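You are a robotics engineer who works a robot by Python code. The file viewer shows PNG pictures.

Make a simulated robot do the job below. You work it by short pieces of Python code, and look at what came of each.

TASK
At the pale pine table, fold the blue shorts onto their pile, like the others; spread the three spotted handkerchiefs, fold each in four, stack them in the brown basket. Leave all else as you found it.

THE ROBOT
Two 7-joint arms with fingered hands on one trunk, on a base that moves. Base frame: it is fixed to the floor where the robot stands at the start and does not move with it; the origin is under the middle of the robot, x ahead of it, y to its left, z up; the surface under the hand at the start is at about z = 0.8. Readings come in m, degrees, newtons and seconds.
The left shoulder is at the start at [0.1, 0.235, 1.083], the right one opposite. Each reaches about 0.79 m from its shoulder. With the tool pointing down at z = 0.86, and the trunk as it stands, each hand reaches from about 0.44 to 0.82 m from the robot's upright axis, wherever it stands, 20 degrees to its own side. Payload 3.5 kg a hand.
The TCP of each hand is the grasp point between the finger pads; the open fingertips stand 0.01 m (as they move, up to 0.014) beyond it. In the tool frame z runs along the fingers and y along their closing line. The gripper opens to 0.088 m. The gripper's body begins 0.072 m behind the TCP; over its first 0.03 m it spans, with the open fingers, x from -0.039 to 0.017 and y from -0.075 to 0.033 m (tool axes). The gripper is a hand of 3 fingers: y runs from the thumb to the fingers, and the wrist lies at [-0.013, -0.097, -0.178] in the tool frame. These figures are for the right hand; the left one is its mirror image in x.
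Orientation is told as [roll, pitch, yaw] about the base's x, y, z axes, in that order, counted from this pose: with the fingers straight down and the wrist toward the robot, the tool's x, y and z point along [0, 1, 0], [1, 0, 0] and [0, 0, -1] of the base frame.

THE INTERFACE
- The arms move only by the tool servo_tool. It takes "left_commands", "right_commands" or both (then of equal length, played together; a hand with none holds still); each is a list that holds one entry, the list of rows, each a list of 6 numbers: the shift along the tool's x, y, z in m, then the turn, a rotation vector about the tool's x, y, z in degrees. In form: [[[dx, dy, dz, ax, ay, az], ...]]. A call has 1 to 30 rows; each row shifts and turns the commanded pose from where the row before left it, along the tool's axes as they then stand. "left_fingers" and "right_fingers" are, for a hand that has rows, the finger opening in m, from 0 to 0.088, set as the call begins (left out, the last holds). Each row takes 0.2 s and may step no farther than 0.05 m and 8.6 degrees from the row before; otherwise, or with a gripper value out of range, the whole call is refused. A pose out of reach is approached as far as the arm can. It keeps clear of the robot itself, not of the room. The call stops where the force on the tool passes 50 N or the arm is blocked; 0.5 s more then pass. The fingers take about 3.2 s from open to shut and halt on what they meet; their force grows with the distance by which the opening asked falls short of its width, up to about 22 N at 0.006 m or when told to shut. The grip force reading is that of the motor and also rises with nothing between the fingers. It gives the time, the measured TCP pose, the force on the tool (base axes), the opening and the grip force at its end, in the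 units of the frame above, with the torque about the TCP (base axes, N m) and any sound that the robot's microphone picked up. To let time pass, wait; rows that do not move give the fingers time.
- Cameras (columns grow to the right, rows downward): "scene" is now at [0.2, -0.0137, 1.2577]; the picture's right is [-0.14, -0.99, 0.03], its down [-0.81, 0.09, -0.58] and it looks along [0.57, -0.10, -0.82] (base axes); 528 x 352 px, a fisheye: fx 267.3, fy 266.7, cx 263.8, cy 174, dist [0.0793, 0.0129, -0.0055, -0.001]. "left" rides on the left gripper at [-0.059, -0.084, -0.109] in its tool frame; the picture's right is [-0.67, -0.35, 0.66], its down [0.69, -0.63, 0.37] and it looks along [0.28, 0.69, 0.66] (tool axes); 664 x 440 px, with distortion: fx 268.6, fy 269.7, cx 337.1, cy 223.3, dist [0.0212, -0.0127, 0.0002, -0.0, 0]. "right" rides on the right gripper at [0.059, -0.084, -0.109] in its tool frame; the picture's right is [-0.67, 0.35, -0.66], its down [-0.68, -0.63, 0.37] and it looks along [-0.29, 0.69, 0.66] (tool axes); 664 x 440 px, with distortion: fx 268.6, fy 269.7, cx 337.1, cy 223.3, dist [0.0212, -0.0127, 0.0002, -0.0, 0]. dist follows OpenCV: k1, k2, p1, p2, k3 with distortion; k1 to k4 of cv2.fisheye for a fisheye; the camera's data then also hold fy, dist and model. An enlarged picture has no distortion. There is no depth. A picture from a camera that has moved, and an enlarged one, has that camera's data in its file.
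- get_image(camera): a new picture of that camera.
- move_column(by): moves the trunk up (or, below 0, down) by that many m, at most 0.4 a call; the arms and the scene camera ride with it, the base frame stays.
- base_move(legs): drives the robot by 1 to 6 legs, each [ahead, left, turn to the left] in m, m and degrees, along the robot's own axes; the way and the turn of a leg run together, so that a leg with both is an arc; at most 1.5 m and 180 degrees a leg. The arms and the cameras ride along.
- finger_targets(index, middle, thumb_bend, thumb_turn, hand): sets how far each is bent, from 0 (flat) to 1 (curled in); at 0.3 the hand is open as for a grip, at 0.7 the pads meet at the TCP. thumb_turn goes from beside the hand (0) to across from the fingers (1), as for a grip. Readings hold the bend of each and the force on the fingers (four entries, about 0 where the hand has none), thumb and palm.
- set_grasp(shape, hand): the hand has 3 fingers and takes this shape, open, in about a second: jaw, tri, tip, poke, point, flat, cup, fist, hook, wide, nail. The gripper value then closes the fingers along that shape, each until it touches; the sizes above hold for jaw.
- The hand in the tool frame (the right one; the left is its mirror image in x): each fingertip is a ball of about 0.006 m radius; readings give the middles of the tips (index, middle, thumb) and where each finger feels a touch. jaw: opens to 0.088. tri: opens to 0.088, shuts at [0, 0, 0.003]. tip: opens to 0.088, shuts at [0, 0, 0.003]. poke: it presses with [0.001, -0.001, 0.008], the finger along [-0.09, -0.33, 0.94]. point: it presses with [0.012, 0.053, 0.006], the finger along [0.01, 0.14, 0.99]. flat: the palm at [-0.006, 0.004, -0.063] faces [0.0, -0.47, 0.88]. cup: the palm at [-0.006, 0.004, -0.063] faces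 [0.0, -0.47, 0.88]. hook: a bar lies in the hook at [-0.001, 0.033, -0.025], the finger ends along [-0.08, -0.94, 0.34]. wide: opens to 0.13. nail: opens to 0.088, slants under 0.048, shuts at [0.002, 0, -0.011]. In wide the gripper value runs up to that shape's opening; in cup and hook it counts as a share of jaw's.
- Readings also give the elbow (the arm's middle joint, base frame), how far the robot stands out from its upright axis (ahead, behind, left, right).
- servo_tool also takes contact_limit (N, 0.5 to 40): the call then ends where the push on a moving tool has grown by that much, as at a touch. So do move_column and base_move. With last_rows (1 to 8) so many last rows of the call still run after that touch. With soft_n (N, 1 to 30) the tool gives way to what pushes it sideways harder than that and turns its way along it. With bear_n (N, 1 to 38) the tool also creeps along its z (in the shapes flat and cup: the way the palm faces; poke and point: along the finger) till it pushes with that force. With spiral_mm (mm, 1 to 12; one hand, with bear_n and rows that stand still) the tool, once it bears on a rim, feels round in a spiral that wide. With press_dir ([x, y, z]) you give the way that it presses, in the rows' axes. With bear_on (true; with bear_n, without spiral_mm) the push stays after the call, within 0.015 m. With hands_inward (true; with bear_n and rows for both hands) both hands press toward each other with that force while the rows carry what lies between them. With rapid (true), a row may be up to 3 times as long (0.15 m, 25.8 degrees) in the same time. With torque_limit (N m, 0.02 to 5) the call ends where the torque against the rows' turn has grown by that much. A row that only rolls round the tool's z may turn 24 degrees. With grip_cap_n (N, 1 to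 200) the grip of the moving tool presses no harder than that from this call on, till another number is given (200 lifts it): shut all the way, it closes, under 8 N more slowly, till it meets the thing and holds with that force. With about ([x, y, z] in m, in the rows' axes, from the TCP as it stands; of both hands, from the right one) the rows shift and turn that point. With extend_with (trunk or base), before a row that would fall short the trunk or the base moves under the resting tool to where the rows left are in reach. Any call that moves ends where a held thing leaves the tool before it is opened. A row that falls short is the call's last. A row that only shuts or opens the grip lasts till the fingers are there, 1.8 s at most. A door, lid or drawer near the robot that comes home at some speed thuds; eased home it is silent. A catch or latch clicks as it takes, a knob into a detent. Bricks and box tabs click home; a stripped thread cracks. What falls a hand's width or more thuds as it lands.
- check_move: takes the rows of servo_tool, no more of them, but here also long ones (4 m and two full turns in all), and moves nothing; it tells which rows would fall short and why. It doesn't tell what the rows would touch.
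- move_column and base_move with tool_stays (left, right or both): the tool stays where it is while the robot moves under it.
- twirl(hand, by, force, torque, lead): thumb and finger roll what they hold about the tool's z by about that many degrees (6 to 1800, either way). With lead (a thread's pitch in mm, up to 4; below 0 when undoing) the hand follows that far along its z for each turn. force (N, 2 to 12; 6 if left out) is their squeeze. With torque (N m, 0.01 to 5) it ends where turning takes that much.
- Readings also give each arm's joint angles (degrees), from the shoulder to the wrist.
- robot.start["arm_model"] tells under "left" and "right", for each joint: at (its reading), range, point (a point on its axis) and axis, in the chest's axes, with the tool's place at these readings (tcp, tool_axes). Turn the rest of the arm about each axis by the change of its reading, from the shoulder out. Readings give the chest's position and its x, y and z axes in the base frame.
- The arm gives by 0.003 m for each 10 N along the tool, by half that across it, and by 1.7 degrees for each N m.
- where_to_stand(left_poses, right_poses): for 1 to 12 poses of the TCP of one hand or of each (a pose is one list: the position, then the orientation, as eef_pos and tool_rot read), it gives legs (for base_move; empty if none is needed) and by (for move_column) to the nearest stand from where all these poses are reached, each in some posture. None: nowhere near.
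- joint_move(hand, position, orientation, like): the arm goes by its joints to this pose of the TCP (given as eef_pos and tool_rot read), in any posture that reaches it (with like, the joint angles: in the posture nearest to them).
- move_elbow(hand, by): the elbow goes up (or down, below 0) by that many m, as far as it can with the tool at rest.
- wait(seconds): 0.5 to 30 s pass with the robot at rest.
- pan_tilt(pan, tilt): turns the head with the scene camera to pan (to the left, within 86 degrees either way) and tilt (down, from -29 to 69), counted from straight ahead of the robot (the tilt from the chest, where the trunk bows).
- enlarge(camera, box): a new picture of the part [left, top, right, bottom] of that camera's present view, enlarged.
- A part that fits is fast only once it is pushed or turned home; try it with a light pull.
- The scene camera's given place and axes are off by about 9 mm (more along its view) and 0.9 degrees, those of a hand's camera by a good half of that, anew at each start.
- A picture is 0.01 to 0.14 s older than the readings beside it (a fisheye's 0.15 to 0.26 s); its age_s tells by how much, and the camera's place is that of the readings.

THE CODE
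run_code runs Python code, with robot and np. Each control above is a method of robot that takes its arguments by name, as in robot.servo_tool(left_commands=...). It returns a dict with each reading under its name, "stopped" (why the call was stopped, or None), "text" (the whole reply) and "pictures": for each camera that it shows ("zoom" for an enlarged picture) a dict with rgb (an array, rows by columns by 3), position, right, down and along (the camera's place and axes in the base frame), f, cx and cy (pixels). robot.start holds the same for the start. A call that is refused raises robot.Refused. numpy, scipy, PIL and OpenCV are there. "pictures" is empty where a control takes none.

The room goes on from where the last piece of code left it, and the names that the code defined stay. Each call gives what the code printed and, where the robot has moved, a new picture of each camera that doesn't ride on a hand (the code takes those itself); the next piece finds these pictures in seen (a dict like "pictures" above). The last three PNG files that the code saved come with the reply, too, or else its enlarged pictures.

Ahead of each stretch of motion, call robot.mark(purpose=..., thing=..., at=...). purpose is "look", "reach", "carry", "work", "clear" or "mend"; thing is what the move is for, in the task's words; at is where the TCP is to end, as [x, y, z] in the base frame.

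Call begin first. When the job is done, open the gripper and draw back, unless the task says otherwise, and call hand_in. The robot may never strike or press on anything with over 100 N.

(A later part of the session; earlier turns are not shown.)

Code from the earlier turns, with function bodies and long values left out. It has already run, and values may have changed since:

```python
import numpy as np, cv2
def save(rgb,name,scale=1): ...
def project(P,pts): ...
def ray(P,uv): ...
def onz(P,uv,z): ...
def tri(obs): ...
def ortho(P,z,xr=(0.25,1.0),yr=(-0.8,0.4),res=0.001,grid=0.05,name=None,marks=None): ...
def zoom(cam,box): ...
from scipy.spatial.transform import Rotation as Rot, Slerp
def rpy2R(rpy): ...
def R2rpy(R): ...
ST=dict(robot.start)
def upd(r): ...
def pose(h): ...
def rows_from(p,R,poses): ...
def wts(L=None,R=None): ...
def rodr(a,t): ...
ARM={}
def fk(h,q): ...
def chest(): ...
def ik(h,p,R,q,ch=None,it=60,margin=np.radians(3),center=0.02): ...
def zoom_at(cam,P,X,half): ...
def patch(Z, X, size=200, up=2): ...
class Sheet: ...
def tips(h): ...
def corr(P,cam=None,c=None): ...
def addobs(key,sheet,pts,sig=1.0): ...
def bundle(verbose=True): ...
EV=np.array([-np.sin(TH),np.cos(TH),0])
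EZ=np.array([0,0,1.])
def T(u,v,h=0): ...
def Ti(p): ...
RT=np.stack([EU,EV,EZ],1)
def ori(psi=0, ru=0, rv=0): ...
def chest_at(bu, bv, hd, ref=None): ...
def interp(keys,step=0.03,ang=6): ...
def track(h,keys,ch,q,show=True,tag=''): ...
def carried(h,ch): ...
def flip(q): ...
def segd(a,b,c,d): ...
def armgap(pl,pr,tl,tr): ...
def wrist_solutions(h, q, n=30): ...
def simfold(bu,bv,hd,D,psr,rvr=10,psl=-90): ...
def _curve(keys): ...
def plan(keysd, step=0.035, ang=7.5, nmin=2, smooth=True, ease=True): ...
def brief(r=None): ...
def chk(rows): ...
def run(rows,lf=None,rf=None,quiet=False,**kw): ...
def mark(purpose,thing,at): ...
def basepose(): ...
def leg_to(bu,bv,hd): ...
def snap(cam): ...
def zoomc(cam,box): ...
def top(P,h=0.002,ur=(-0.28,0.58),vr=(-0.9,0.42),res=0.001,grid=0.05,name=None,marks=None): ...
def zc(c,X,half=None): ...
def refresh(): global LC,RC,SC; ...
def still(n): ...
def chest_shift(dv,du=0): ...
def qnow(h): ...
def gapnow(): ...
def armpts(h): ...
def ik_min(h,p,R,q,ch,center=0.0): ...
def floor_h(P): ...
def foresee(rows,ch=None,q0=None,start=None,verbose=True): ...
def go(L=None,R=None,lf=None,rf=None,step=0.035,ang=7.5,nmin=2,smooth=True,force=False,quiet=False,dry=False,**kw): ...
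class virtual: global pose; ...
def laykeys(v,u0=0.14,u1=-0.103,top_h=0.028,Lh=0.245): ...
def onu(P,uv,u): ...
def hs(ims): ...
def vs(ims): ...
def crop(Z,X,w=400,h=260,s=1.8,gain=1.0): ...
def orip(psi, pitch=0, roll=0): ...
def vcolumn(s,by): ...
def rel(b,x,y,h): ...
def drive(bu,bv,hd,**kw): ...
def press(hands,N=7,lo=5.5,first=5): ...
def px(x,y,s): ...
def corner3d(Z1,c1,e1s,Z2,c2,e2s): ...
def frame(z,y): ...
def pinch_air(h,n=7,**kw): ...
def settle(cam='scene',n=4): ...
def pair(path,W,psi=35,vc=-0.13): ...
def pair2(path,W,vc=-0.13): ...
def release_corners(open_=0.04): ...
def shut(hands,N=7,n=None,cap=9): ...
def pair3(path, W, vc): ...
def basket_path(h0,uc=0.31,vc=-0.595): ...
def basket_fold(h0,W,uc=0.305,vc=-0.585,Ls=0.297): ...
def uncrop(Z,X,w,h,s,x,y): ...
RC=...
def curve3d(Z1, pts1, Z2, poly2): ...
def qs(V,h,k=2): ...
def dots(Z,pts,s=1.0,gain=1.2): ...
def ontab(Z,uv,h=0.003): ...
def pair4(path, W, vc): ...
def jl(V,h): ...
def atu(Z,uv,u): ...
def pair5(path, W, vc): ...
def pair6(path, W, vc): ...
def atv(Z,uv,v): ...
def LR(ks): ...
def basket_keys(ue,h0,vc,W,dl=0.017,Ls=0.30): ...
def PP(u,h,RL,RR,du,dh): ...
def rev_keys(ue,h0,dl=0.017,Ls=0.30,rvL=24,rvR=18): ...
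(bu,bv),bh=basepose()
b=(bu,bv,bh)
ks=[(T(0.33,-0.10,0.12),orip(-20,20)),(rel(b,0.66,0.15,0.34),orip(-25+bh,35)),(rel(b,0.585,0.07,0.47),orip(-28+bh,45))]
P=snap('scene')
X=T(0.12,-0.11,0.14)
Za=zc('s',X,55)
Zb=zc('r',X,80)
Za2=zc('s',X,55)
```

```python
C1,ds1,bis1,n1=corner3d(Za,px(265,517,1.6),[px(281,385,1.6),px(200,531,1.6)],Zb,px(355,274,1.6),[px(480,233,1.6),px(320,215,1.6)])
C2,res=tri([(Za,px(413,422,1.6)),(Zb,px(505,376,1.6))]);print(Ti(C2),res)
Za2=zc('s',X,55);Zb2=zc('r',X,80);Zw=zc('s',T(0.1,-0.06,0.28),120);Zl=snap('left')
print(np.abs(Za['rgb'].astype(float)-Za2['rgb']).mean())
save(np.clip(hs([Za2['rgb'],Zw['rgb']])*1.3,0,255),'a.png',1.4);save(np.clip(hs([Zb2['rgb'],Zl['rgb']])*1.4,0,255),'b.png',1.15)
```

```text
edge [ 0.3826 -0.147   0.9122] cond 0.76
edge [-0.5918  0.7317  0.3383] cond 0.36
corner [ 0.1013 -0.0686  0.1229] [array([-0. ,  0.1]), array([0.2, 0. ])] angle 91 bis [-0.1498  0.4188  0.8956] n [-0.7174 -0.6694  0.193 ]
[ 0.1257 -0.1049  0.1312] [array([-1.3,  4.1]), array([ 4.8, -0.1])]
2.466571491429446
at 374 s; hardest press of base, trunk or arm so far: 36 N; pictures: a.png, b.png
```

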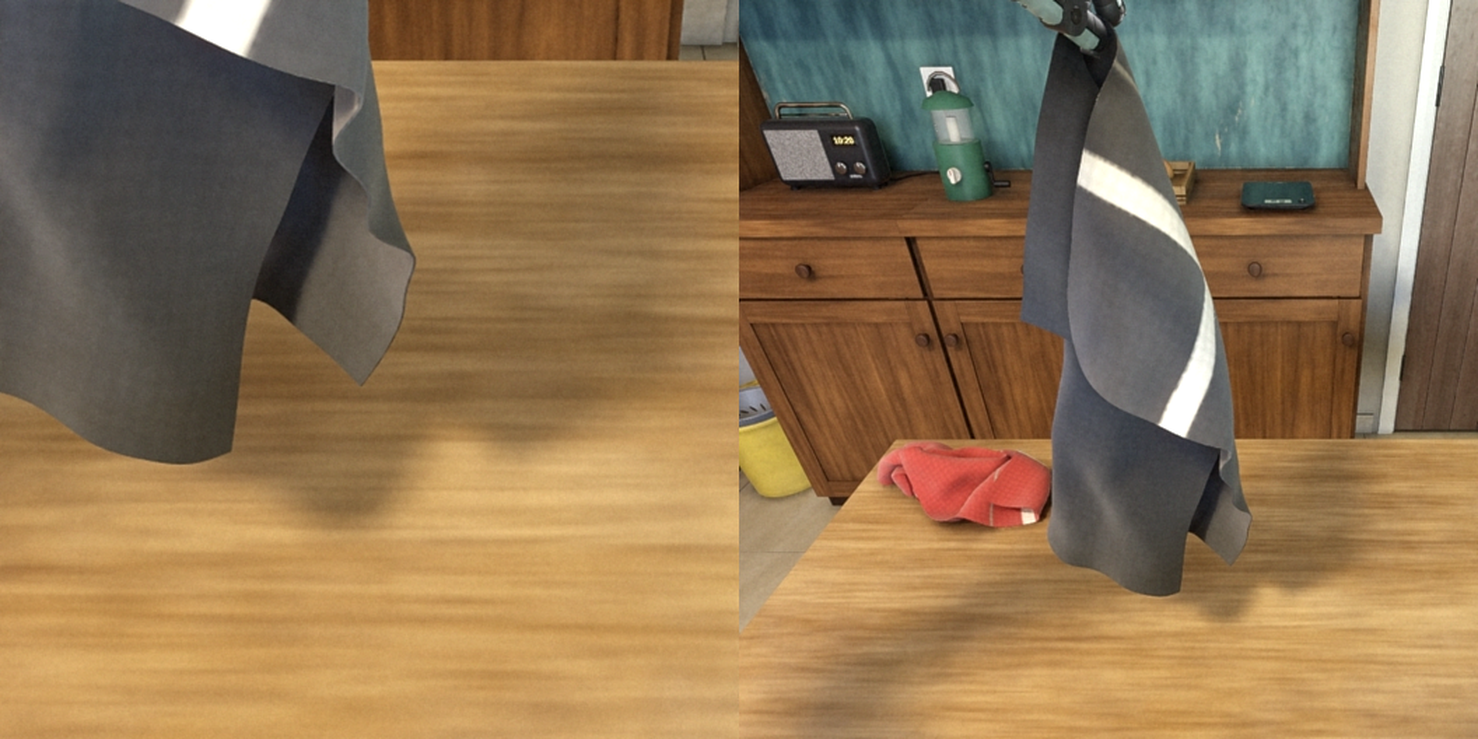

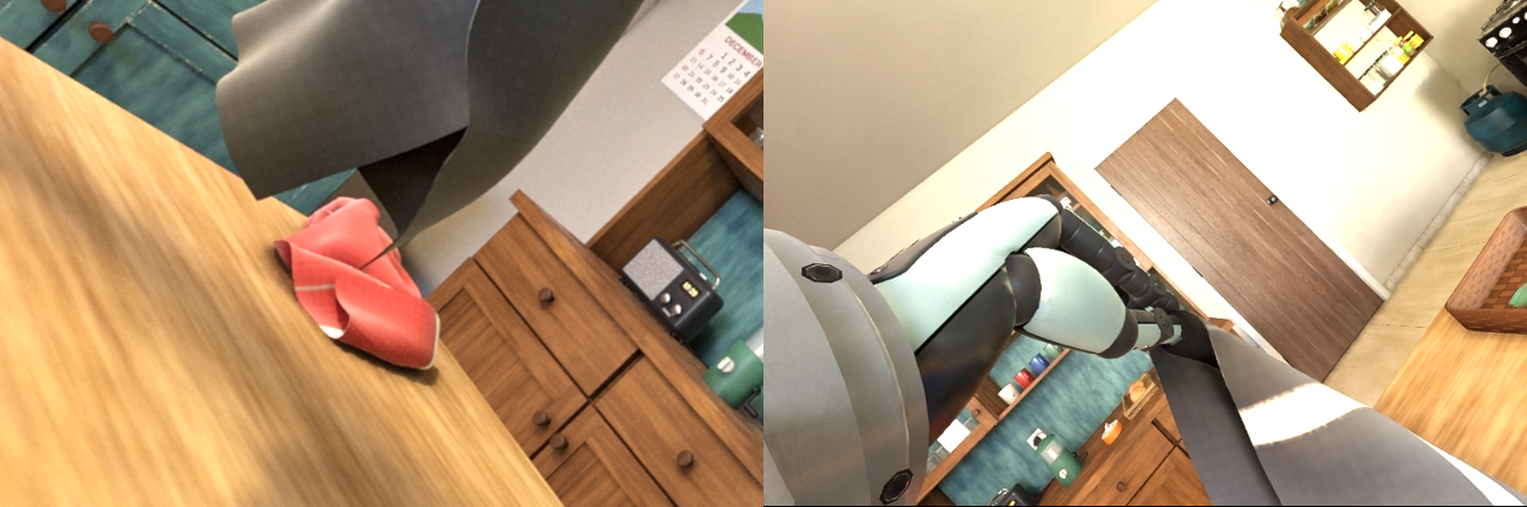

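```python
Za=zc('s',C2,30);Zb=zc('r',C2,40)
save(np.clip(hs([Za['rgb'],Zb['rgb']])*1.4,0,255),'a.png',1.25)
```

```text
at 374 s; hardest press of base, trunk or arm so far: 36 N; pictures: a.png
```

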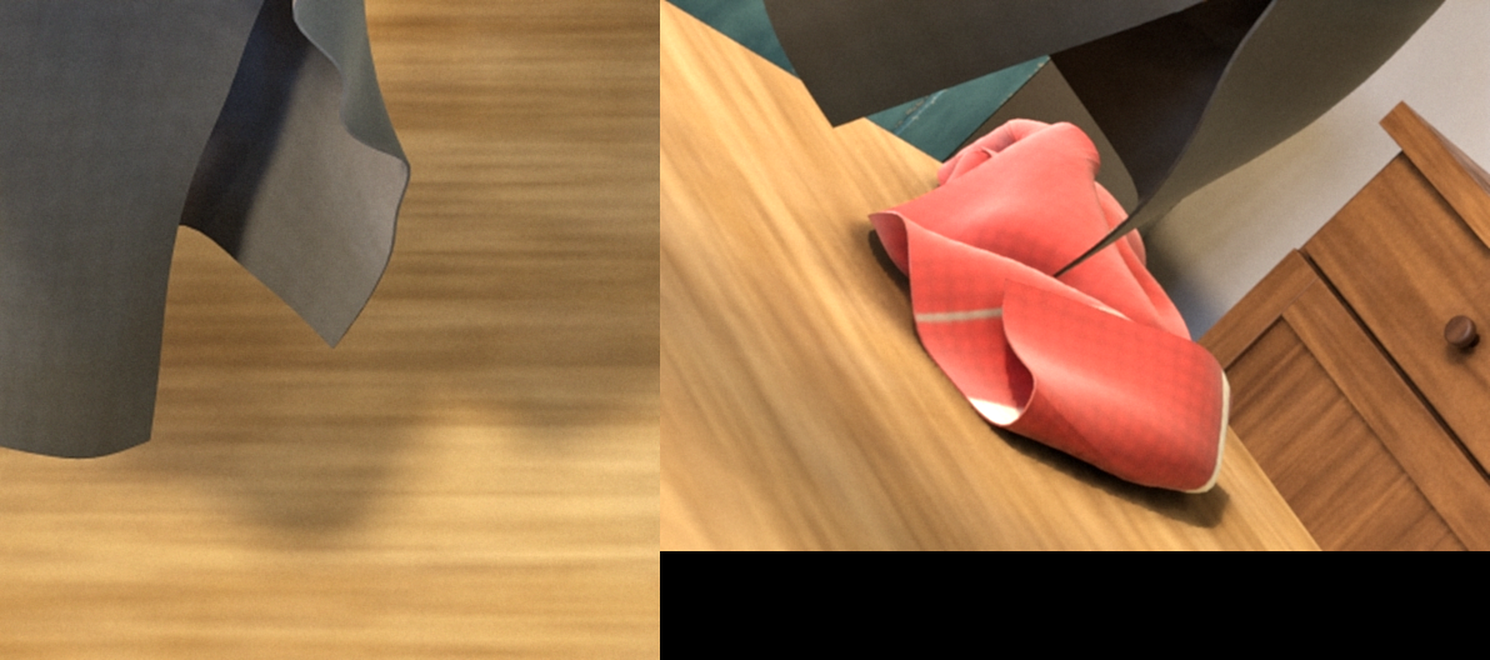

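```python
s=1.25
C2,ds,bis,n=corner3d(Za,px(334,348,s),[px(388,263,s),px(250,272,s)],Zb,px(1054-660,276,s),[px(1120-660,229,s),px(1110-660,237,s)])
for zz in[(0.6,0.8,0.0),(0.6,0.8,0.15),(0.45,0.85,0.1),(0.6,0.8,0.3)]:
    z=RT@np.array(zz);z/=np.linalg.norm(z);y=np.cross(z,EZ);Rg=frame(z,y);G=C2+0.021*ds[0]+0.014*ds[1]
    V=virtual();print(zz,V.go(R=[(G-0.065*z,Rg)],verbose=False),V.go(R=[(G,Rg)]))
```

```text
edge [-0.1774 -0.386   0.9053] cond 0.93
edge [0.6635 0.7097 0.2369] cond 0.66
corner [ 0.1222 -0.1056  0.1299] [array([-0.1,  0.2]), array([ 0.3, -0. ])] angle 100 bis [0.3789 0.2523 0.8904] n [-0.7457  0.653   0.1323]
foresee {'left': {'arm': 0.371, 'cam': 0.487, 'err': np.float64(0.0), 'q': [115, 69, -58, 107, 76, -60, 72], 'elb': [-0.17, 0.29, 0.41]}, 'right': {'arm': 0.034, 'cam': 0.156, 'err': np.float64(0.0), 'q': [42, 31, -41, 119, -9, -63, 169], 'elb': [-0.22, -0.48, 0.05]}} gap 0.269
foresee {'left': {'arm': 0.371, 'cam': 0.487, 'err': np.float64(0.0), 'q': [115, 69, -58, 107, 76, -60, 72], 'elb': [-0.17, 0.29, 0.41]}, 'right': {'arm': 0.009, 'cam': 0.211, 'err': np.float64(0.0), 'q': [50, 22, -43, 106, -12, -61, 169], 'elb': [-0.19, -0.43, 0.05]}} gap 0.250
(0.6, 0.8, 0.0) False False
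foresee {'left': {'arm': 0.371, 'cam': 0.487, 'err': np.float64(0.0), 'q': [115, 69, -58, 107, 76, -60, 72], 'elb': [-0.17, 0.29, 0.41]}, 'right': {'arm': 0.008, 'cam': 0.151, 'err': np.float64(0.0), 'q': [34, 22, -35, 114, -27, -48, 169], 'elb': [-0.26, -0.45, 0.01]}} gap 0.295
foresee {'left': {'arm': 0.371, 'cam': 0.487, 'err': np.float64(0.0), 'q': [115, 69, -58, 107, 76, -60, 72], 'elb': [-0.17, 0.29, 0.41]}, 'right': {'arm': -0.008, 'cam': 0.19, 'err': np.float64(0.0), 'q': [42, 14, -36, 102, -29, -47, 169], 'elb': [-0.22, -0.4, 0.02]}} gap 0.268
(0.6, 0.8, 0.15) False False
foresee {'left': {'arm': 0.371, 'cam': 0.487, 'err': np.float64(0.0), 'q': [115, 69, -58, 107, 76, -60, 72], 'elb': [-0.17, 0.29, 0.41]}, 'right': {'arm': 0.02, 'cam': 0.156, 'err': np.float64(0.0), 'q': [39, 33, -37, 113, -17, -40, 169], 'elb': [-0.24, -0.49, 0.05]}} gap 0.300
foresee {'left': {'arm': 0.371, 'cam': 0.487, 'err': np.float64(0.0), 'q': [115, 69, -58, 107, 76, -60, 72], 'elb': [-0.17, 0.29, 0.41]}, 'right': {'arm': 0.001, 'cam': 0.196, 'err': np.float64(0.0), 'q': [47, 24, -40, 103, -19, -42, 168], 'elb': [-0.2, -0.44, 0.05]}} gap 0.266
(0.45, 0.85, 0.1) False False
foresee {'left': {'arm': 0.371, 'cam': 0.487, 'err': np.float64(0.0), 'q': [115, 69, -58, 107, 76, -60, 72], 'elb': [-0.17, 0.29, 0.41]}, 'right': {'arm': -0.001, 'cam': 0.144, 'err': np.float64(0.0), 'q': [26, 9, -26, 107, -48, -28, 169], 'elb': [-0.31, -0.39, -0.02]}} gap 0.312
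foresee {'left': {'arm': 0.371, 'cam': 0.487, 'err': np.float64(0.0), 'q': [115, 69, -58, 107, 76, -60, 72], 'elb': [-0.17, 0.29, 0.41]}, 'right': {'arm': 0.004, 'cam': 0.168, 'err': np.float64(0.0), 'q': [35, 2, -26, 97, -50, -29, 169], 'elb': [-0.27, -0.35, -0.0]}} gap 0.285
(0.6, 0.8, 0.3) False False
at 374 s; hardest press of base, trunk or arm so far: 36 N; pictures: none, as the robot has not moved
```

```python
def sols(h,p,R,n=60,seed=0,ch=None):
    rng=np.random.default_rng(seed);lim=ARM[h]['lim'];out=[]
    for i in range(n):
        q0=rng.uniform(lim[:,0],lim[:,1]);q0[3]=abs(q0[3])
        q,e,a,pts=ik(h,p,R,q0,ch,it=80,center=0.0)
        if e<0.002 and a<1: out.append((np.round(np.degrees(q)).astype(int).tolist(),np.round(Ti(pts[3]),2).tolist(),round(float(Ti(pts[5])[2]),3)))
    return sorted(out,key=lambda o:o[1][2])
G=C2+0.021*ds[0]+0.014*ds[1]
for zz in[(0.6,0.78,-0.2)]:
    z=RT@np.array(zz);z/=np.linalg.norm(z);Rg=frame(z,np.cross(z,EZ))
    for o_ in sols('right',G,Rg): print(o_)
```

```text
([35, -20, -7, 107, -1, -56, 95], [-0.29, -0.24, 0.02], 0.175)
([42, 4, -25, 108, 0, -66, 130], [-0.23, -0.35, 0.02], 0.175)
([54, 24, -43, 108, 6, -75, 161], [-0.17, -0.43, 0.07], 0.175)
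([88, 42, -84, 110, 150, 84, -21], [-0.1, -0.46, 0.24], 0.175)
([106, 41, -104, 109, 154, 86, -3], [-0.09, -0.43, 0.32], 0.175)
([123, 33, -125, 109, 29, -85, -112], [-0.09, -0.37, 0.39], 0.175)
at 374 s; hardest press of base, trunk or arm so far: 36 N; pictures: none, as the robot has not moved
```

```python
pl,Rl=pose('left')
for dz,zz in[(0.09,(0.6,0.78,-0.15)),(0.09,(0.52,0.84,-0.15)),(0.09,(0.52,0.82,-0.25)),(0.11,(0.55,0.82,-0.15))]:
    z=RT@np.array(zz);z/=np.linalg.norm(z);Rg=frame(z,np.cross(z,EZ));Gz=G+dz*EZ
    V=virtual();print(dz,zz,V.go(L=[(pl+dz*EZ,Rl)],R=[(Gz-0.07*z,Rg)]),V.go(R=[(Gz,Rg)]))
```

```text
foresee {'left': {'arm': 0.372, 'cam': 0.488, 'err': np.float64(0.0), 'q': [126, 64, -57, 91, 90, -66, 60], 'elb': [-0.17, 0.26, 0.45]}, 'right': {'arm': 0.072, 'cam': 0.16, 'err': np.float64(0.0), 'q': [61, 38, -38, 127, 26, -91, 169], 'elb': [-0.15, -0.49, 0.13]}} gap 0.243
foresee {'left': {'arm': 0.398, 'cam': 0.577, 'err': np.float64(0.0), 'q': [126, 64, -57, 91, 90, -66, 60], 'elb': [-0.17, 0.26, 0.45]}, 'right': {'arm': 0.074, 'cam': 0.317, 'err': np.float64(0.0), 'q': [67, 30, -44, 113, 20, -85, 169], 'elb': [-0.13, -0.44, 0.14]}} gap 0.231
0.09 (0.6, 0.78, -0.15) False False
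foresee {'left': {'arm': 0.372, 'cam': 0.488, 'err': np.float64(0.0), 'q': [126, 64, -57, 91, 90, -66, 60], 'elb': [-0.17, 0.26, 0.45]}, 'right': {'arm': 0.105, 'cam': 0.16, 'err': np.float64(0.0), 'q': [64, 47, -41, 126, 28, -78, 169], 'elb': [-0.15, -0.52, 0.17]}} gap 0.252
foresee {'left': {'arm': 0.398, 'cam': 0.577, 'err': np.float64(0.0), 'q': [126, 64, -57, 91, 90, -66, 60], 'elb': [-0.17, 0.26, 0.45]}, 'right': {'arm': 0.101, 'cam': 0.317, 'err': np.float64(0.0), 'q': [70, 36, -46, 113, 22, -76, 168], 'elb': [-0.12, -0.46, 0.16]}} gap 0.233
0.09 (0.52, 0.84, -0.15) True True
foresee {'left': {'arm': 0.372, 'cam': 0.488, 'err': np.float64(0.0), 'q': [126, 64, -57, 91, 90, -66, 60], 'elb': [-0.17, 0.26, 0.45]}, 'right': {'arm': 0.135, 'cam': 0.16, 'err': np.float64(0.0), 'q': [70, 49, -43, 126, 38, -85, 169], 'elb': [-0.14, -0.52, 0.19]}} gap 0.233
foresee {'left': {'arm': 0.398, 'cam': 0.577, 'err': np.float64(0.0), 'q': [126, 64, -57, 91, 90, -66, 60], 'elb': [-0.17, 0.26, 0.45]}, 'right': {'arm': 0.125, 'cam': 0.327, 'err': np.float64(0.0), 'q': [74, 38, -49, 113, 31, -81, 168], 'elb': [-0.11, -0.47, 0.19]}} gap 0.221
0.09 (0.52, 0.82, -0.25) True True
foresee {'left': {'arm': 0.372, 'cam': 0.489, 'err': np.float64(0.0), 'q': [128, 63, -57, 87, 92, -67, 57], 'elb': [-0.17, 0.25, 0.46]}, 'right': {'arm': 0.106, 'cam': 0.16, 'err': np.float64(0.0), 'q': [65, 44, -39, 127, 32, -85, 169], 'elb': [-0.14, -0.51, 0.17]}} gap 0.248
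foresee {'left': {'arm': 0.404, 'cam': 0.597, 'err': np.float64(0.0), 'q': [128, 63, -57, 87, 92, -67, 57], 'elb': [-0.17, 0.25, 0.46]}, 'right': {'arm': 0.104, 'cam': 0.337, 'err': np.float64(0.0), 'q': [71, 35, -44, 113, 25, -81, 168], 'elb': [-0.12, -0.45, 0.17]}} gap 0.233
0.11 (0.55, 0.82, -0.15) True True
at 374 s; hardest press of base, trunk or arm so far: 36 N; pictures: none, as the robot has not moved
```

```python
z=RT@np.array((0.5,0.84,-0.2));z/=np.linalg.norm(z);Rg=frame(z,np.cross(z,EZ))
Rz=Rot.from_euler('z',12,degrees=True).as_matrix();Gz=pl+Rz@(G-pl)+0.1*EZ
mark('reach','gray handkerchief',Gz)
go(L=[(pl+0.1*EZ,Rz@Rl)],R=[(Gz-0.075*z,Rg)],step=0.018,ang=6)
print(Ti(ST['right_elbow']))
refresh()
Ce=pl+Rz@(C2-pl)+0.1*EZ
Za=zc('s',Ce,44);Zb=zc('r',Ce,80)
save(np.clip(hs([Za['rgb'],Zb['rgb']])*1.4,0,255),'a.png',1.25)
```

```text
l uvh [ 0.0972 -0.0589  0.5701] rpy [ -0.1 -45.1 -16.4] F [1.7, -0.2, -1.9] open 0.0 grip 8.9 ff [0.0, 0.0, 0.1, 0.0, 0.1, 0.0] q [132  61 -60  92  85 -80  76]
r uvh [ 0.0999 -0.1606  0.2667] rpy [ 78.5   0.1 -30.6] F [0.9, 1.2, 1.4] open 0.0283 grip 0.1 ff [0.0, 0.1, 0.0, 0.1, 0.1, 0.0] q [ 69  49 -42 125  35 -79 167]
t 377.6 base [0.0863, -0.1344, -6.9] chest [0.1319, -0.1418, 1.0783]
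   left joints allow a turn about the tool's z of : [100.0, -100.0]
   right joints allow a turn about the tool's z of : [50.0, -70.0]
   hardest press of base, trunk or arm so far : 36 N
   stops so far : 2
[-0.1414 -0.525   0.192 ]
at 378 s; hardest press of base, trunk or arm so far: 36 N; pictures: scene, a.png
```

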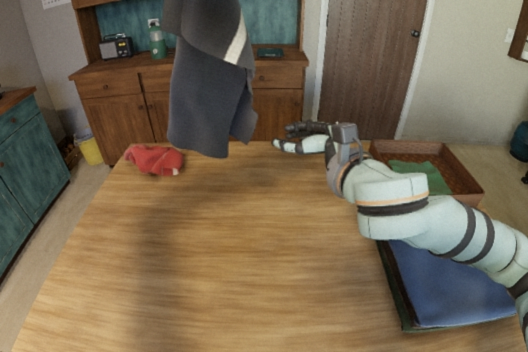

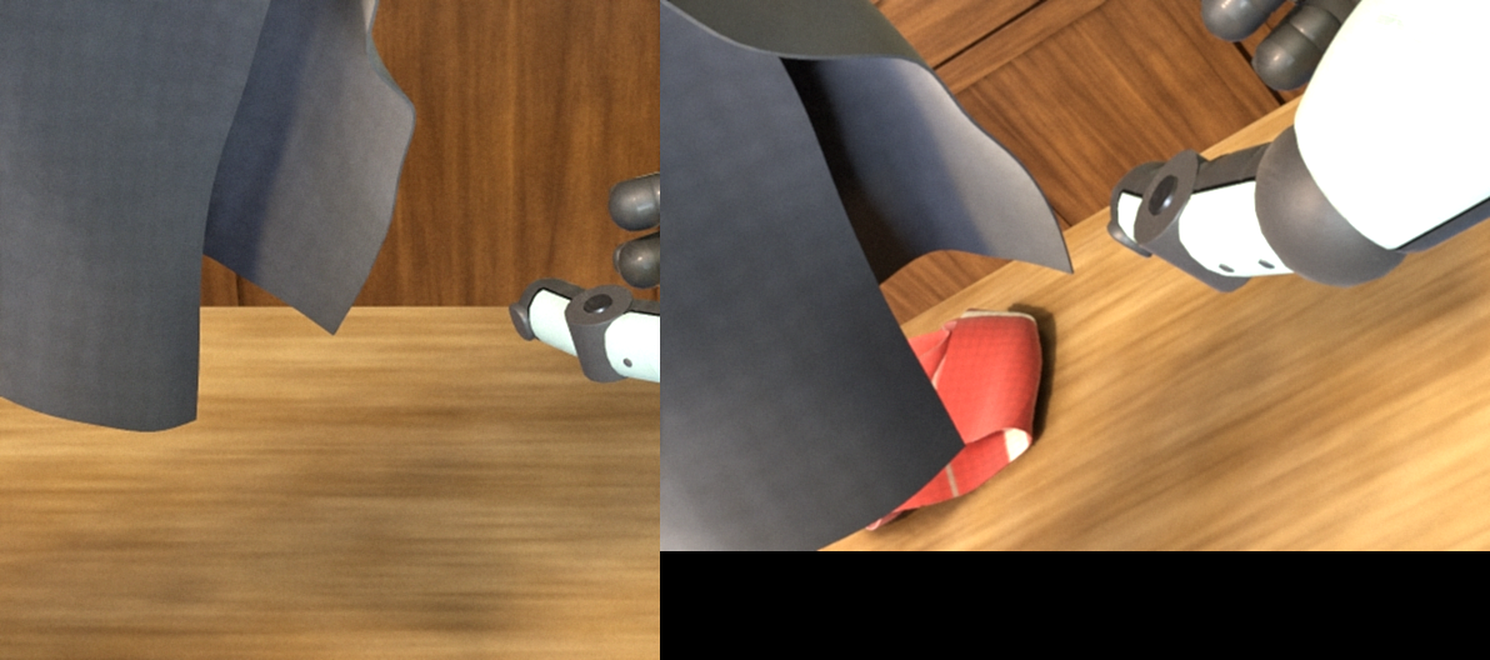

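```python
C2,ds,bis,n=corner3d(Za,px(334,334,s),[px(388,235,s),px(250,280,s)],Zb,px(1073-660,273,s),[px(1030-660,175,s),px(960-660,251,s)])
G=C2+0.021*ds[0]+0.014*ds[1];print(Ti(G),Ti(Gz))
Za2=zc('s',Ce,44);Zb2=zc('r',Ce,80)
tp=tips('right')+(G-pose('right')[0])
pts=[(C2,(255,0,0)),(G,(255,255,0))]+[(t,(0,0,255)) for t in tp]
save(hs([dots(Za2,pts),dots(Zb2,pts)]),'a.png',1.25)
```

```text
edge [-0.2359 -0.3941  0.8883] cond 0.56
edge [0.4917 0.8189 0.296 ] cond 0.30
corner [ 0.1336 -0.0985  0.229 ] [array([-0.1, -1.4]), array([0.8, 1.3])] angle 100 bis [0.1992 0.3309 0.9224] n [-0.8575  0.5146  0.0006]
[ 0.1355 -0.0953  0.2518] [ 0.1367 -0.0963  0.2522]
at 378 s; hardest press of base, trunk or arm so far: 36 N; pictures: a.png
```

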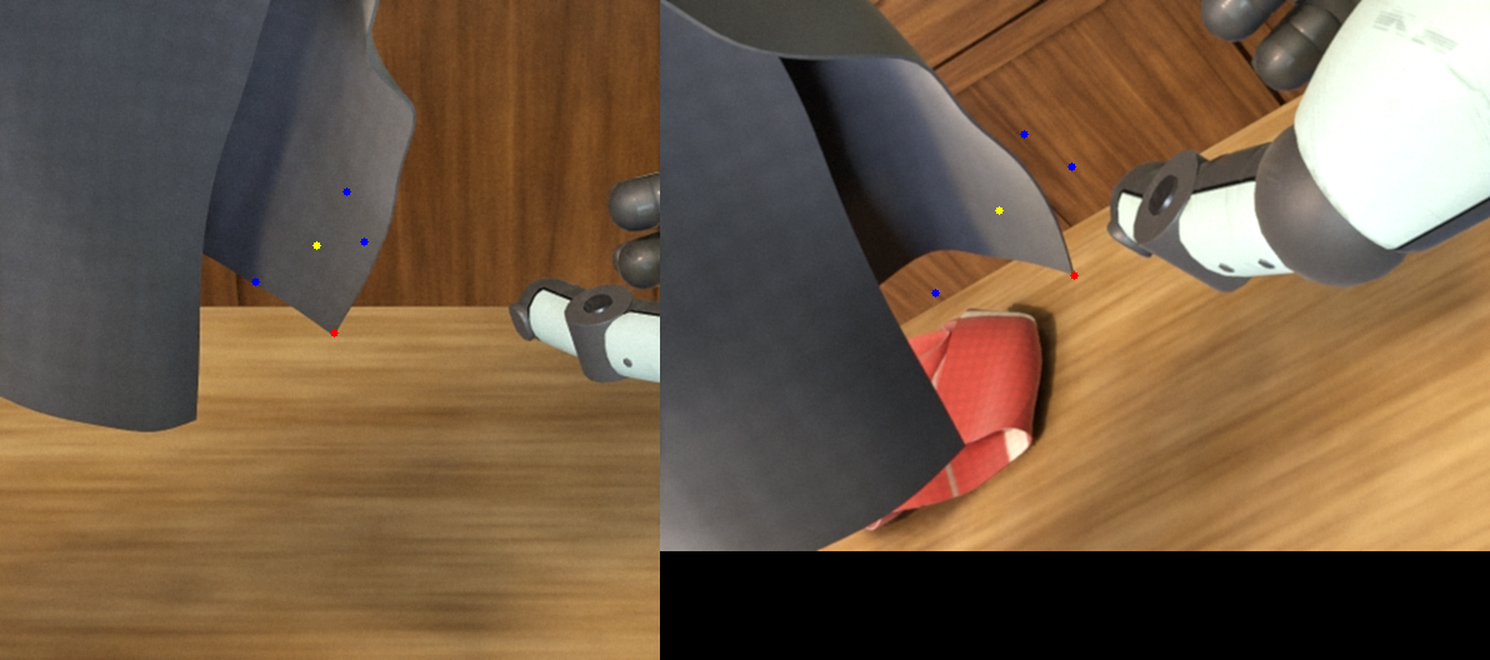

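```python
go(R=[(G,Rg)],step=0.025,quiet=True)
pinch_air('right',7,grip_cap_n=9)
refresh()
Za=zc('s',G,44);Zb=zc('r',G,80)
save(np.clip(hs([Za['rgb'],Zb['rgb']])*1.4,0,255),'a.png',1.25);print(Ti(ST['right_elbow']))
```

```text
right grip 9.0 gap 0.0086 dist [0.0105 0.0123] [[0.0064, 0.0023, 0.0031], [-0.0083, 0.0023, 0.0045], [0.0004, -0.0063, 0.0036]] None
[-0.1259 -0.4313  0.133 ]
at 383 s; hardest press of base, trunk or arm so far: 36 N; pictures: scene, a.png
```

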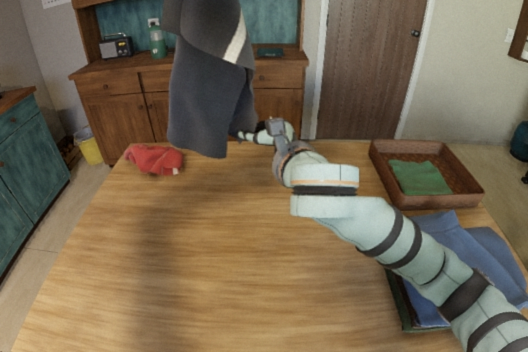

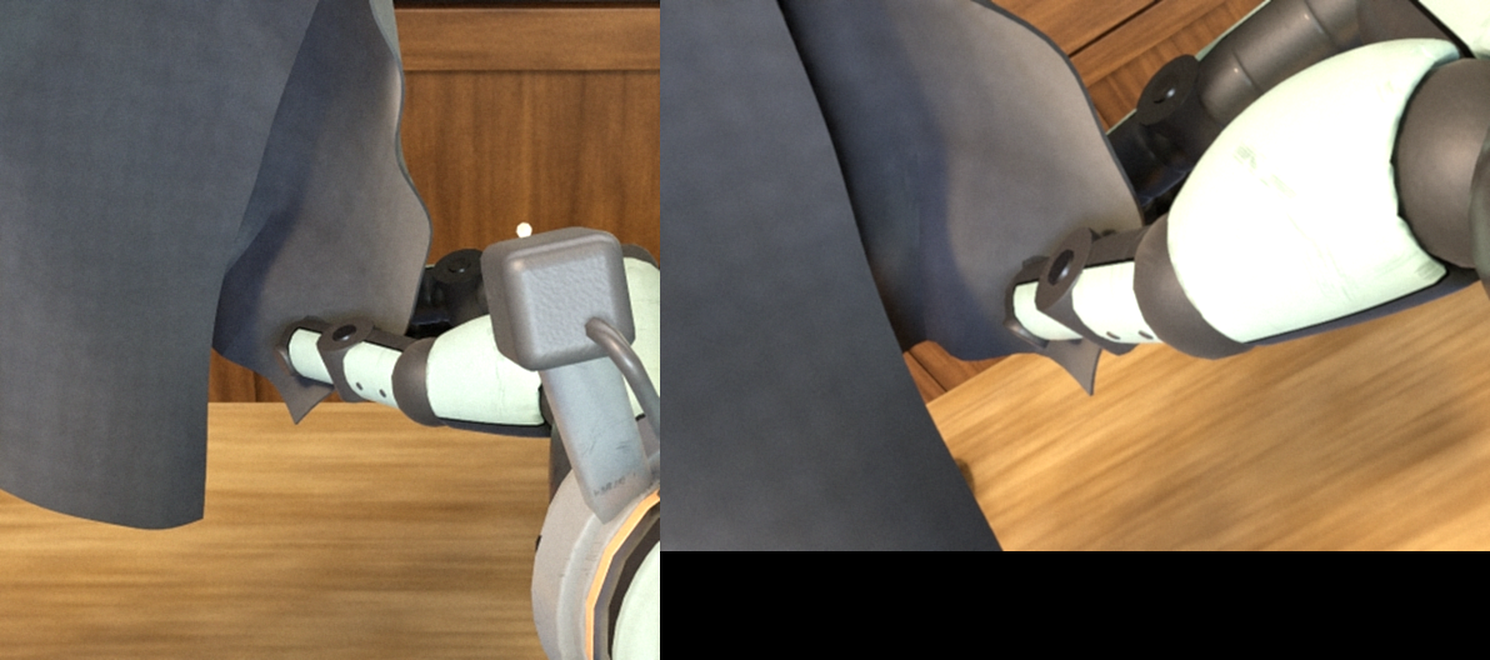

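```python
Rk=[(T(0.125,-0.17,0.35),ori(5,50,28)),(T(0.10,-0.16,0.47),orip(25,42))]
Lk=[(T(0.10,0.06,0.43),orip(-30,45)),(T(0.075,-0.015,0.215),orip(-45,45))]
V=virtual();V.go(L=Lk,R=Rk);print(jl(V,'left'),jl(V,'right'));print([np.round(Ti(s_[1][3]),2).tolist() for s_ in V.last['right']][::2]);qs(V,'left',2)
```

```text
foresee {'left': {'arm': 0.256, 'cam': 0.233, 'err': np.float64(0.0), 'q': [63, 76, -45, 123, 42, -21, 57], 'elb': [-0.22, 0.36, 0.26]}, 'right': {'arm': 0.077, 'cam': 0.334, 'err': np.float64(0.0), 'q': [112, 56, -48, 103, 76, -79, 77], 'elb': [-0.13, -0.49, 0.39]}} gap 0.191
{'len': 89, 'mx': 8, 'j4': 91, 'j6': (-78, -19), 'err': 0.0} {'len': 75, 'mx': 6, 'j4': 102, 'j6': (-79, -62), 'err': 0.0}
[[-0.12, -0.44, 0.14], [-0.12, -0.47, 0.17], [-0.12, -0.51, 0.21], [-0.13, -0.53, 0.25], [-0.13, -0.53, 0.29], [-0.13, -0.53, 0.32], [-0.13, -0.52, 0.35], [-0.13, -0.5, 0.38], [-0.13, -0.49, 0.39]]
l [[131, 62, -60, 92, 85, -79, 75], [124, 71, -57, 98, 85, -71, 69], [114, 80, -55, 104, 87, -59, 59], [105, 87, -53, 109, 87, -47, 51], [97, 90, -54, 113, 85, -36, 46], [90, 91, -55, 117, 77, -26, 45], [80, 89, -53, 120, 62, -19, 51], [67, 81, -47, 122, 46, -20, 57], [63, 76, -45, 123, 42, -21, 57]]
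at 383 s; hardest press of base, trunk or arm so far: 36 N; pictures: none, as the robot has not moved
```

```python
rows=plan({'left':Lk,'right':Rk},0.032);ok,t=chk(rows);print(ok,t)
assert ok
mark('work','gray handkerchief',Rk[-1][0])
run(rows,quiet=True)
pl,Rl=pose('left')
mark('clear','gray handkerchief',T(0.03,0.09,0.19))
go(L=[(pl-0.008*Rl[:,2],Rl)],lf=0.036,nmin=6,quiet=True)
go(L=[(pl-0.04*Rl[:,2]+0.03*EV,Rl),(T(0.025,0.09,0.20),orip(-45,46))],step=0.025)
refresh()
X=T(0.10,-0.15,0.24)
Za=zc('s',X,110);Zb=zc('l',X,150)
save(np.clip(Za['rgb']*1.4,0,255),'a.png',1.7);save(np.clip(Zb['rgb']*1.4,0,255),'b.png',1.7)
```

```text
True every row is in reach
l uvh [0.0255 0.0896 0.2   ] rpy [ -0.5 -46.1 -44.4] F [0.5, 0.1, 0.3] open 0.0351 grip 0.1 ff [0.0, 0.1, 0.0, 0.0, 0.1, 0.0] q [ 26  96 -18 127  40   4  50]
r uvh [ 0.0998 -0.1585  0.4701] rpy [ -0.1 -42.   25.1] F [1.6, 0.8, 0.5] open 0.0 grip 8.3 ff [0.0, 0.1, 0.1, 0.0, 0.0, 0.2] q [110  54 -43 103  76 -83  76]
t 392.4 base [0.0863, -0.1344, -6.9] chest [0.1317, -0.1407, 1.0777]
   left joints allow a turn about the tool's z of : [270.0, -100.0]
   hardest press of base, trunk or arm so far : 36 N
   stops so far : 2
at 393 s; hardest press of base, trunk or arm so far: 36 N; pictures: scene, a.png, b.png
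```

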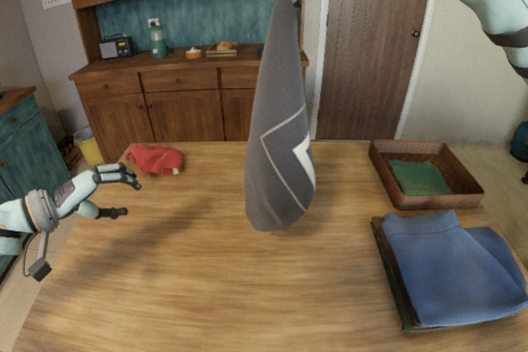

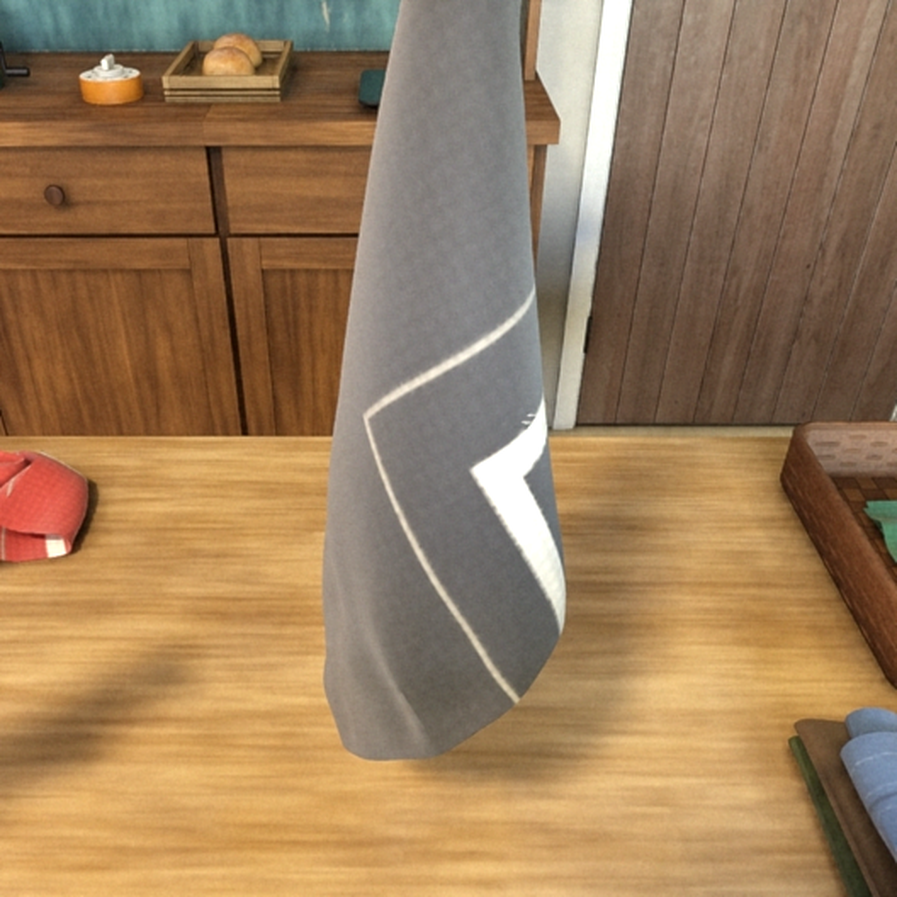

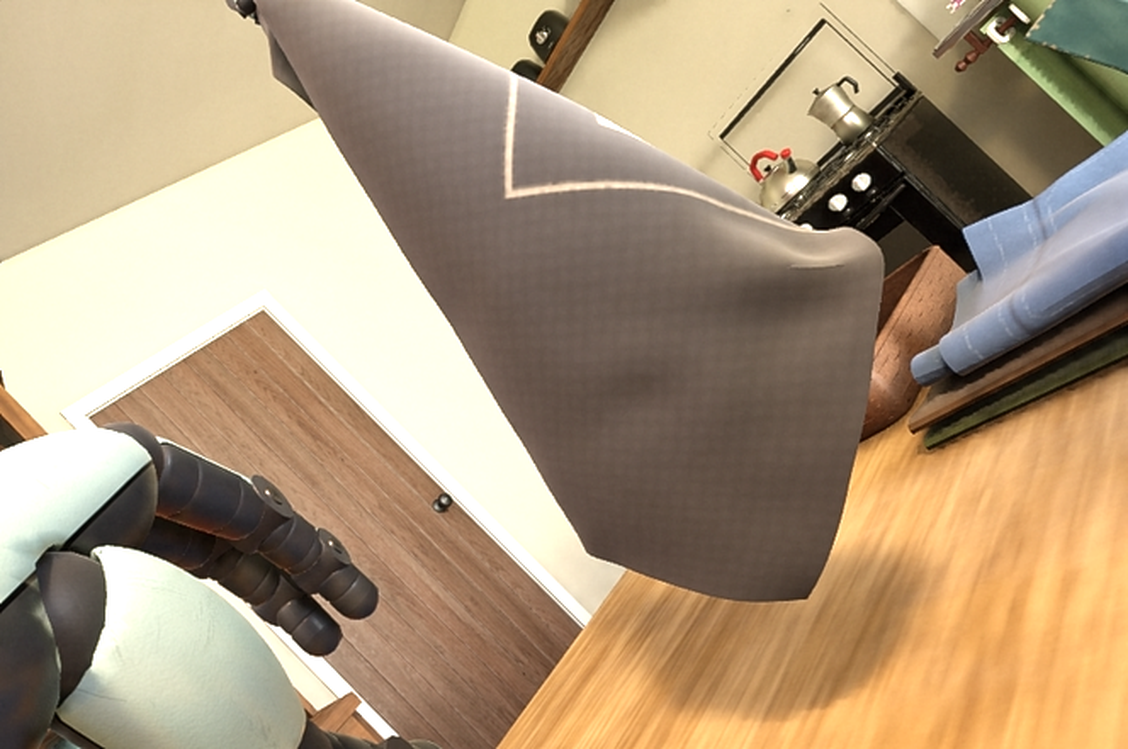

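```python
refresh()
X=T(0.10,-0.15,0.24)
Za=zc('s',X,110);Zb=zc('l',X,170);Zt=zc('r',pose('right')[0],120)
save(np.clip(Za['rgb']*1.4,0,255),'a.png',1.5);save(np.clip(Zb['rgb']*1.4,0,255),'b.png',1.5);save(np.clip(hs([RC['rgb'],Zt['rgb']])*1.4,0,255),'c.png',1.15)
```

```text
at 396 s; hardest press of base, trunk or arm so far: 36 N; pictures: a.png, b.png, c.png
```

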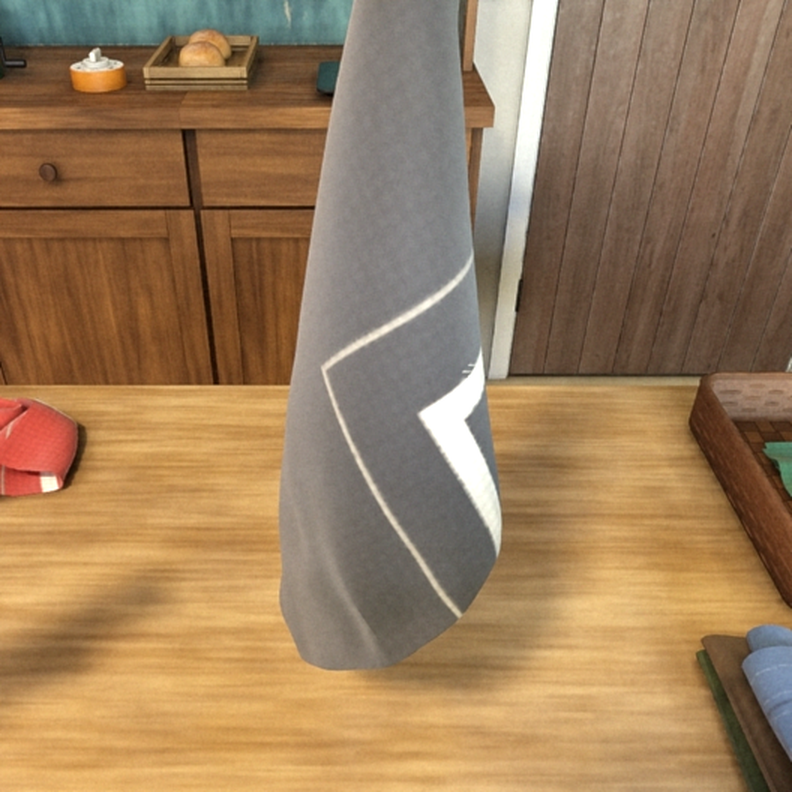

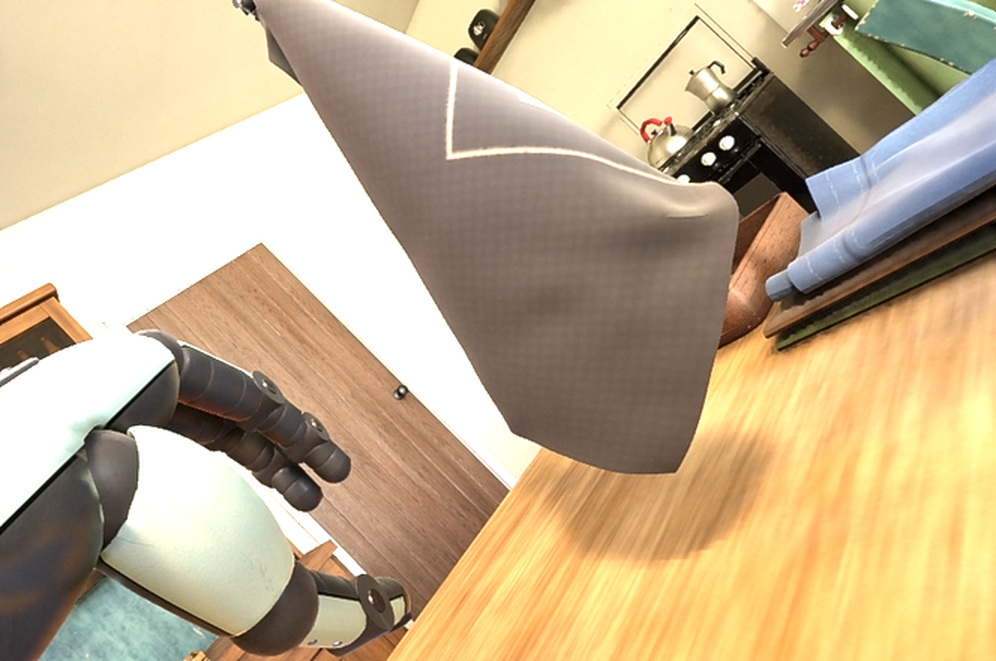

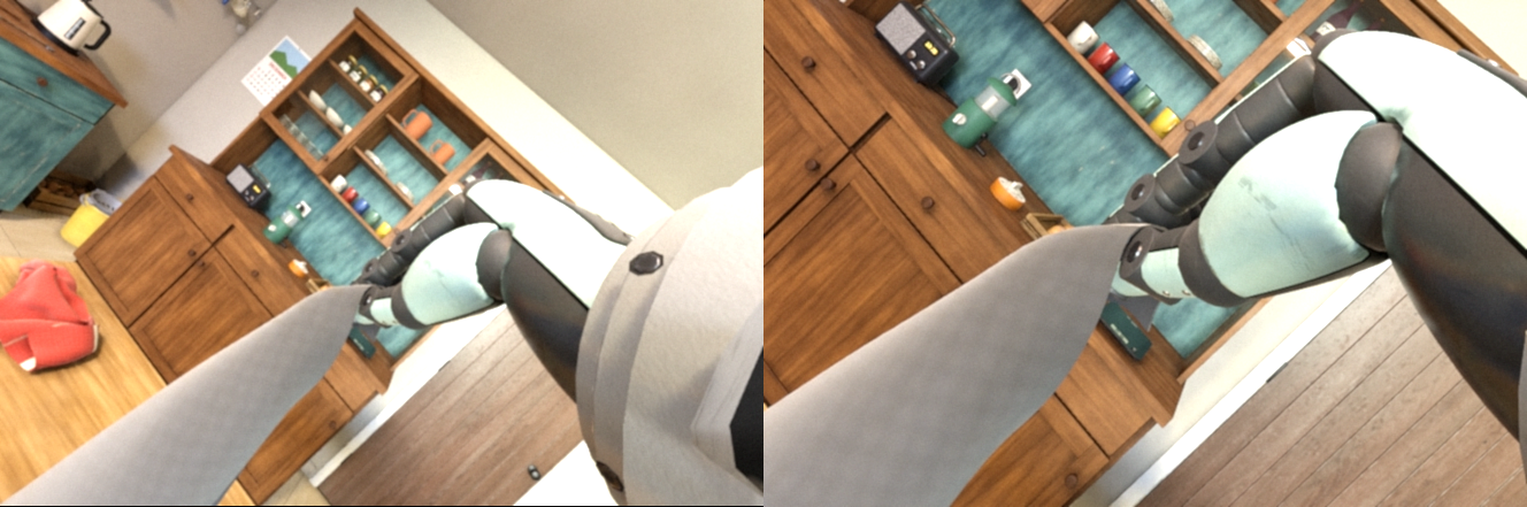

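```python
bt=np.array([np.sin(np.radians(78)),0,np.cos(np.radians(78))])
for v_ in(-0.2,-0.28):
  for R_,nm in[(ori(0,-30,25),'0,-30,25'),(ori(0,-50,20),'0,-50,20'),(ori(-20,-30,20),'-20,-30,20'),(ori(-20,-50,30),'-20,-50,30'),(ori(20,-50,20),'20,-50,20'),(ori(-45,-20,20),'-45,-20,20'),(orip(-40,45),'p-40,45'),(orip(-30,45,-40),'p-30,45,-40'),(orip(-30,45,40),'p-30,45,40')]:
    V=virtual();ok=V.go(R=[(T(0.12,v_,0.46),R_)],verbose=False);q=np.round(np.degrees(V.q['right'])).astype(int)
    print(v_,nm,ok,'bis',np.round(RT.T@R_@bt,2),'y',np.round(RT.T@R_[:,1],2),q,jl(V,'right'))
```

```text
-0.2 0,-30,25 True bis [ 0.19  0.75 -0.63] y [0.91 0.11 0.4 ] [ 131   40  -67   80   95 -129   90] {'len': 44, 'mx': 7, 'j4': 79, 'j6': (-129, -84), 'err': 0.0}
-0.2 0,-50,20 True bis [ 0.2   0.48 -0.86] y [0.94 0.14 0.3 ] [ 134   32  -75   71   98 -139   83] {'len': 54, 'mx': 6, 'j4': 71, 'j6': (-139, -84), 'err': 0.0}
-0.2 -20,-30,20 True bis [ 0.46  0.73 -0.51] y [ 0.85 -0.21  0.47] [ 135   34  -74   71  104 -142  114] {'len': 58, 'mx': 7, 'j4': 70, 'j6': (-142, -84), 'err': 0.0}
-0.2 -20,-50,30 True bis [ 0.58  0.52 -0.63] y [ 0.75 -0.03  0.66] [ 131   32  -77   79   92 -153  115] {'len': 68, 'mx': 7, 'j4': 79, 'j6': (-153, -84), 'err': 0.0}
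-0.2 20,-50,20 True bis [-0.12  0.39 -0.91] y [0.93 0.35 0.03] [ 134   34  -71   68  101 -132   59] {'len': 47, 'mx': 5, 'j4': 68, 'j6': (-131, -84), 'err': 0.0}
-0.2 -45,-20,20 True bis [ 0.76  0.62 -0.18] y [ 0.62 -0.62  0.47] [ 139   30  -82   61  119 -152  148] {'len': 76, 'mx': 8, 'j4': 60, 'j6': (-151, -84), 'err': 0.0}
-0.2 p-40,45 True bis [ 0.74  0.65 -0.15] y [ 0.54 -0.45  0.71] [ 134   34  -78   78  107 -159  155] {'len': 81, 'mx': 9, 'j4': 78, 'j6': (-159, -84), 'err': 0.0}
-0.2 p-30,45,-40 True bis [ 0.12  0.8  -0.59] y [0.79 0.29 0.54] [ 123   47  -60   95   80 -116   82] {'len': 30, 'mx': 6, 'j4': 95, 'j6': (-115, -84), 'err': 0.0}
-0.2 p-30,45,40 True bis [0.89 0.35 0.3 ] y [ 0.15 -0.83  0.54] [ 161   20 -130   64  133 -121  169] {'len': 154, 'mx': 30, 'j4': 64, 'j6': (-157, -84), 'err': 0.0}
-0.28 0,-30,25 True bis [ 0.19  0.75 -0.63] y [0.91 0.11 0.4 ] [ 126   53  -64   90   94 -127   85] {'len': 42, 'mx': 6, 'j4': 89, 'j6': (-126, -84), 'err': 0.0}
-0.28 0,-50,20 True bis [ 0.2   0.48 -0.86] y [0.94 0.14 0.3 ] [ 130   46  -73   85   97 -138   81] {'len': 54, 'mx': 6, 'j4': 84, 'j6': (-138, -84), 'err': 0.0}
-0.28 -20,-30,20 True bis [ 0.46  0.73 -0.51] y [ 0.85 -0.21  0.47] [ 131   48  -72   83  102 -141  111] {'len': 56, 'mx': 7, 'j4': 83, 'j6': (-140, -84), 'err': 0.0}
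-0.28 -20,-50,30 True bis [ 0.58  0.52 -0.63] y [ 0.75 -0.03  0.66] [ 126   46  -74   93   89 -151  112] {'len': 66, 'mx': 7, 'j4': 92, 'j6': (-151, -84), 'err': 0.0}
-0.28 20,-50,20 True bis [-0.12  0.39 -0.91] y [0.93 0.35 0.03] [ 130   47  -69   81  101 -131   57] {'len': 47, 'mx': 5, 'j4': 80, 'j6': (-131, -83), 'err': 0.0}
-0.28 -45,-20,20 True bis [ 0.76  0.62 -0.18] y [ 0.62 -0.62  0.47] [ 137   45  -81   75  118 -150  146] {'len': 72, 'mx': 8, 'j4': 75, 'j6': (-150, -84), 'err': 0.0}
-0.28 p-40,45 True bis [ 0.74  0.65 -0.15] y [ 0.54 -0.45  0.71] [ 129   47  -75   91  103 -157  151] {'len': 77, 'mx': 8, 'j4': 90, 'j6': (-157, -84), 'err': 0.0}
-0.28 p-30,45,-40 True bis [ 0.12  0.8  -0.59] y [0.79 0.29 0.54] [ 117   60  -56  102   80 -110   74] {'len': 25, 'mx': 5, 'j4': 102, 'j6': (-110, -84), 'err': 0.0}
-0.28 p-30,45,40 True bis [0.89 0.35 0.3 ] y [ 0.15 -0.83  0.54] [ 164   33 -133   80  124 -115  169] {'len': 154, 'mx': 27, 'j4': 79, 'j6': (-154, -83), 'err': 0.0}
at 396 s; hardest press of base, trunk or arm so far: 36 N; pictures: none, as the robot has not moved
```

```python
k=[(T(0.12,-0.20,0.475),ori(-12,-52,12))]
mark('work','gray handkerchief',k[0][0])
go(R=k,ang=6)
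refresh()
X=T(0.12,-0.19,0.24)
Za=zc('s',X,110);Zb=zc('l',X,150)
save(np.clip(Za['rgb']*1.4,0,255),'a.png',1.5);save(np.clip(Zb['rgb']*1.4,0,255),'b.png',1.5)
```

```text
l uvh [0.0255 0.0896 0.2   ] rpy [ -0.5 -46.  -44.4] F [0.4, 0.2, 0.4] open 0.0351 grip 0.1 ff [0.0, 0.0, 0.0, 0.0, 0.0, 0.1] q [ 26  96 -18 127  40   4  50]
r uvh [ 0.1197 -0.2011  0.4741] rpy [-50.8 -19.8  -2.5] F [-1.6, -0.4, 0.0] open 0.0 grip 9.6 ff [0.1, 0.0, 0.1, 0.1, 0.0, 0.0] q [ 138   26  -79   59  103 -148   91]
t 400.0 base [0.0863, -0.1344, -6.9] chest [0.1318, -0.14, 1.0777]
   right joints allow a turn about the tool's z of : [40.0, -60.0]
   hardest press of base, trunk or arm so far : 36 N
   stops so far : 2
at 401 s; hardest press of base, trunk or arm so far: 36 N; pictures: scene, a.png, b.png
```

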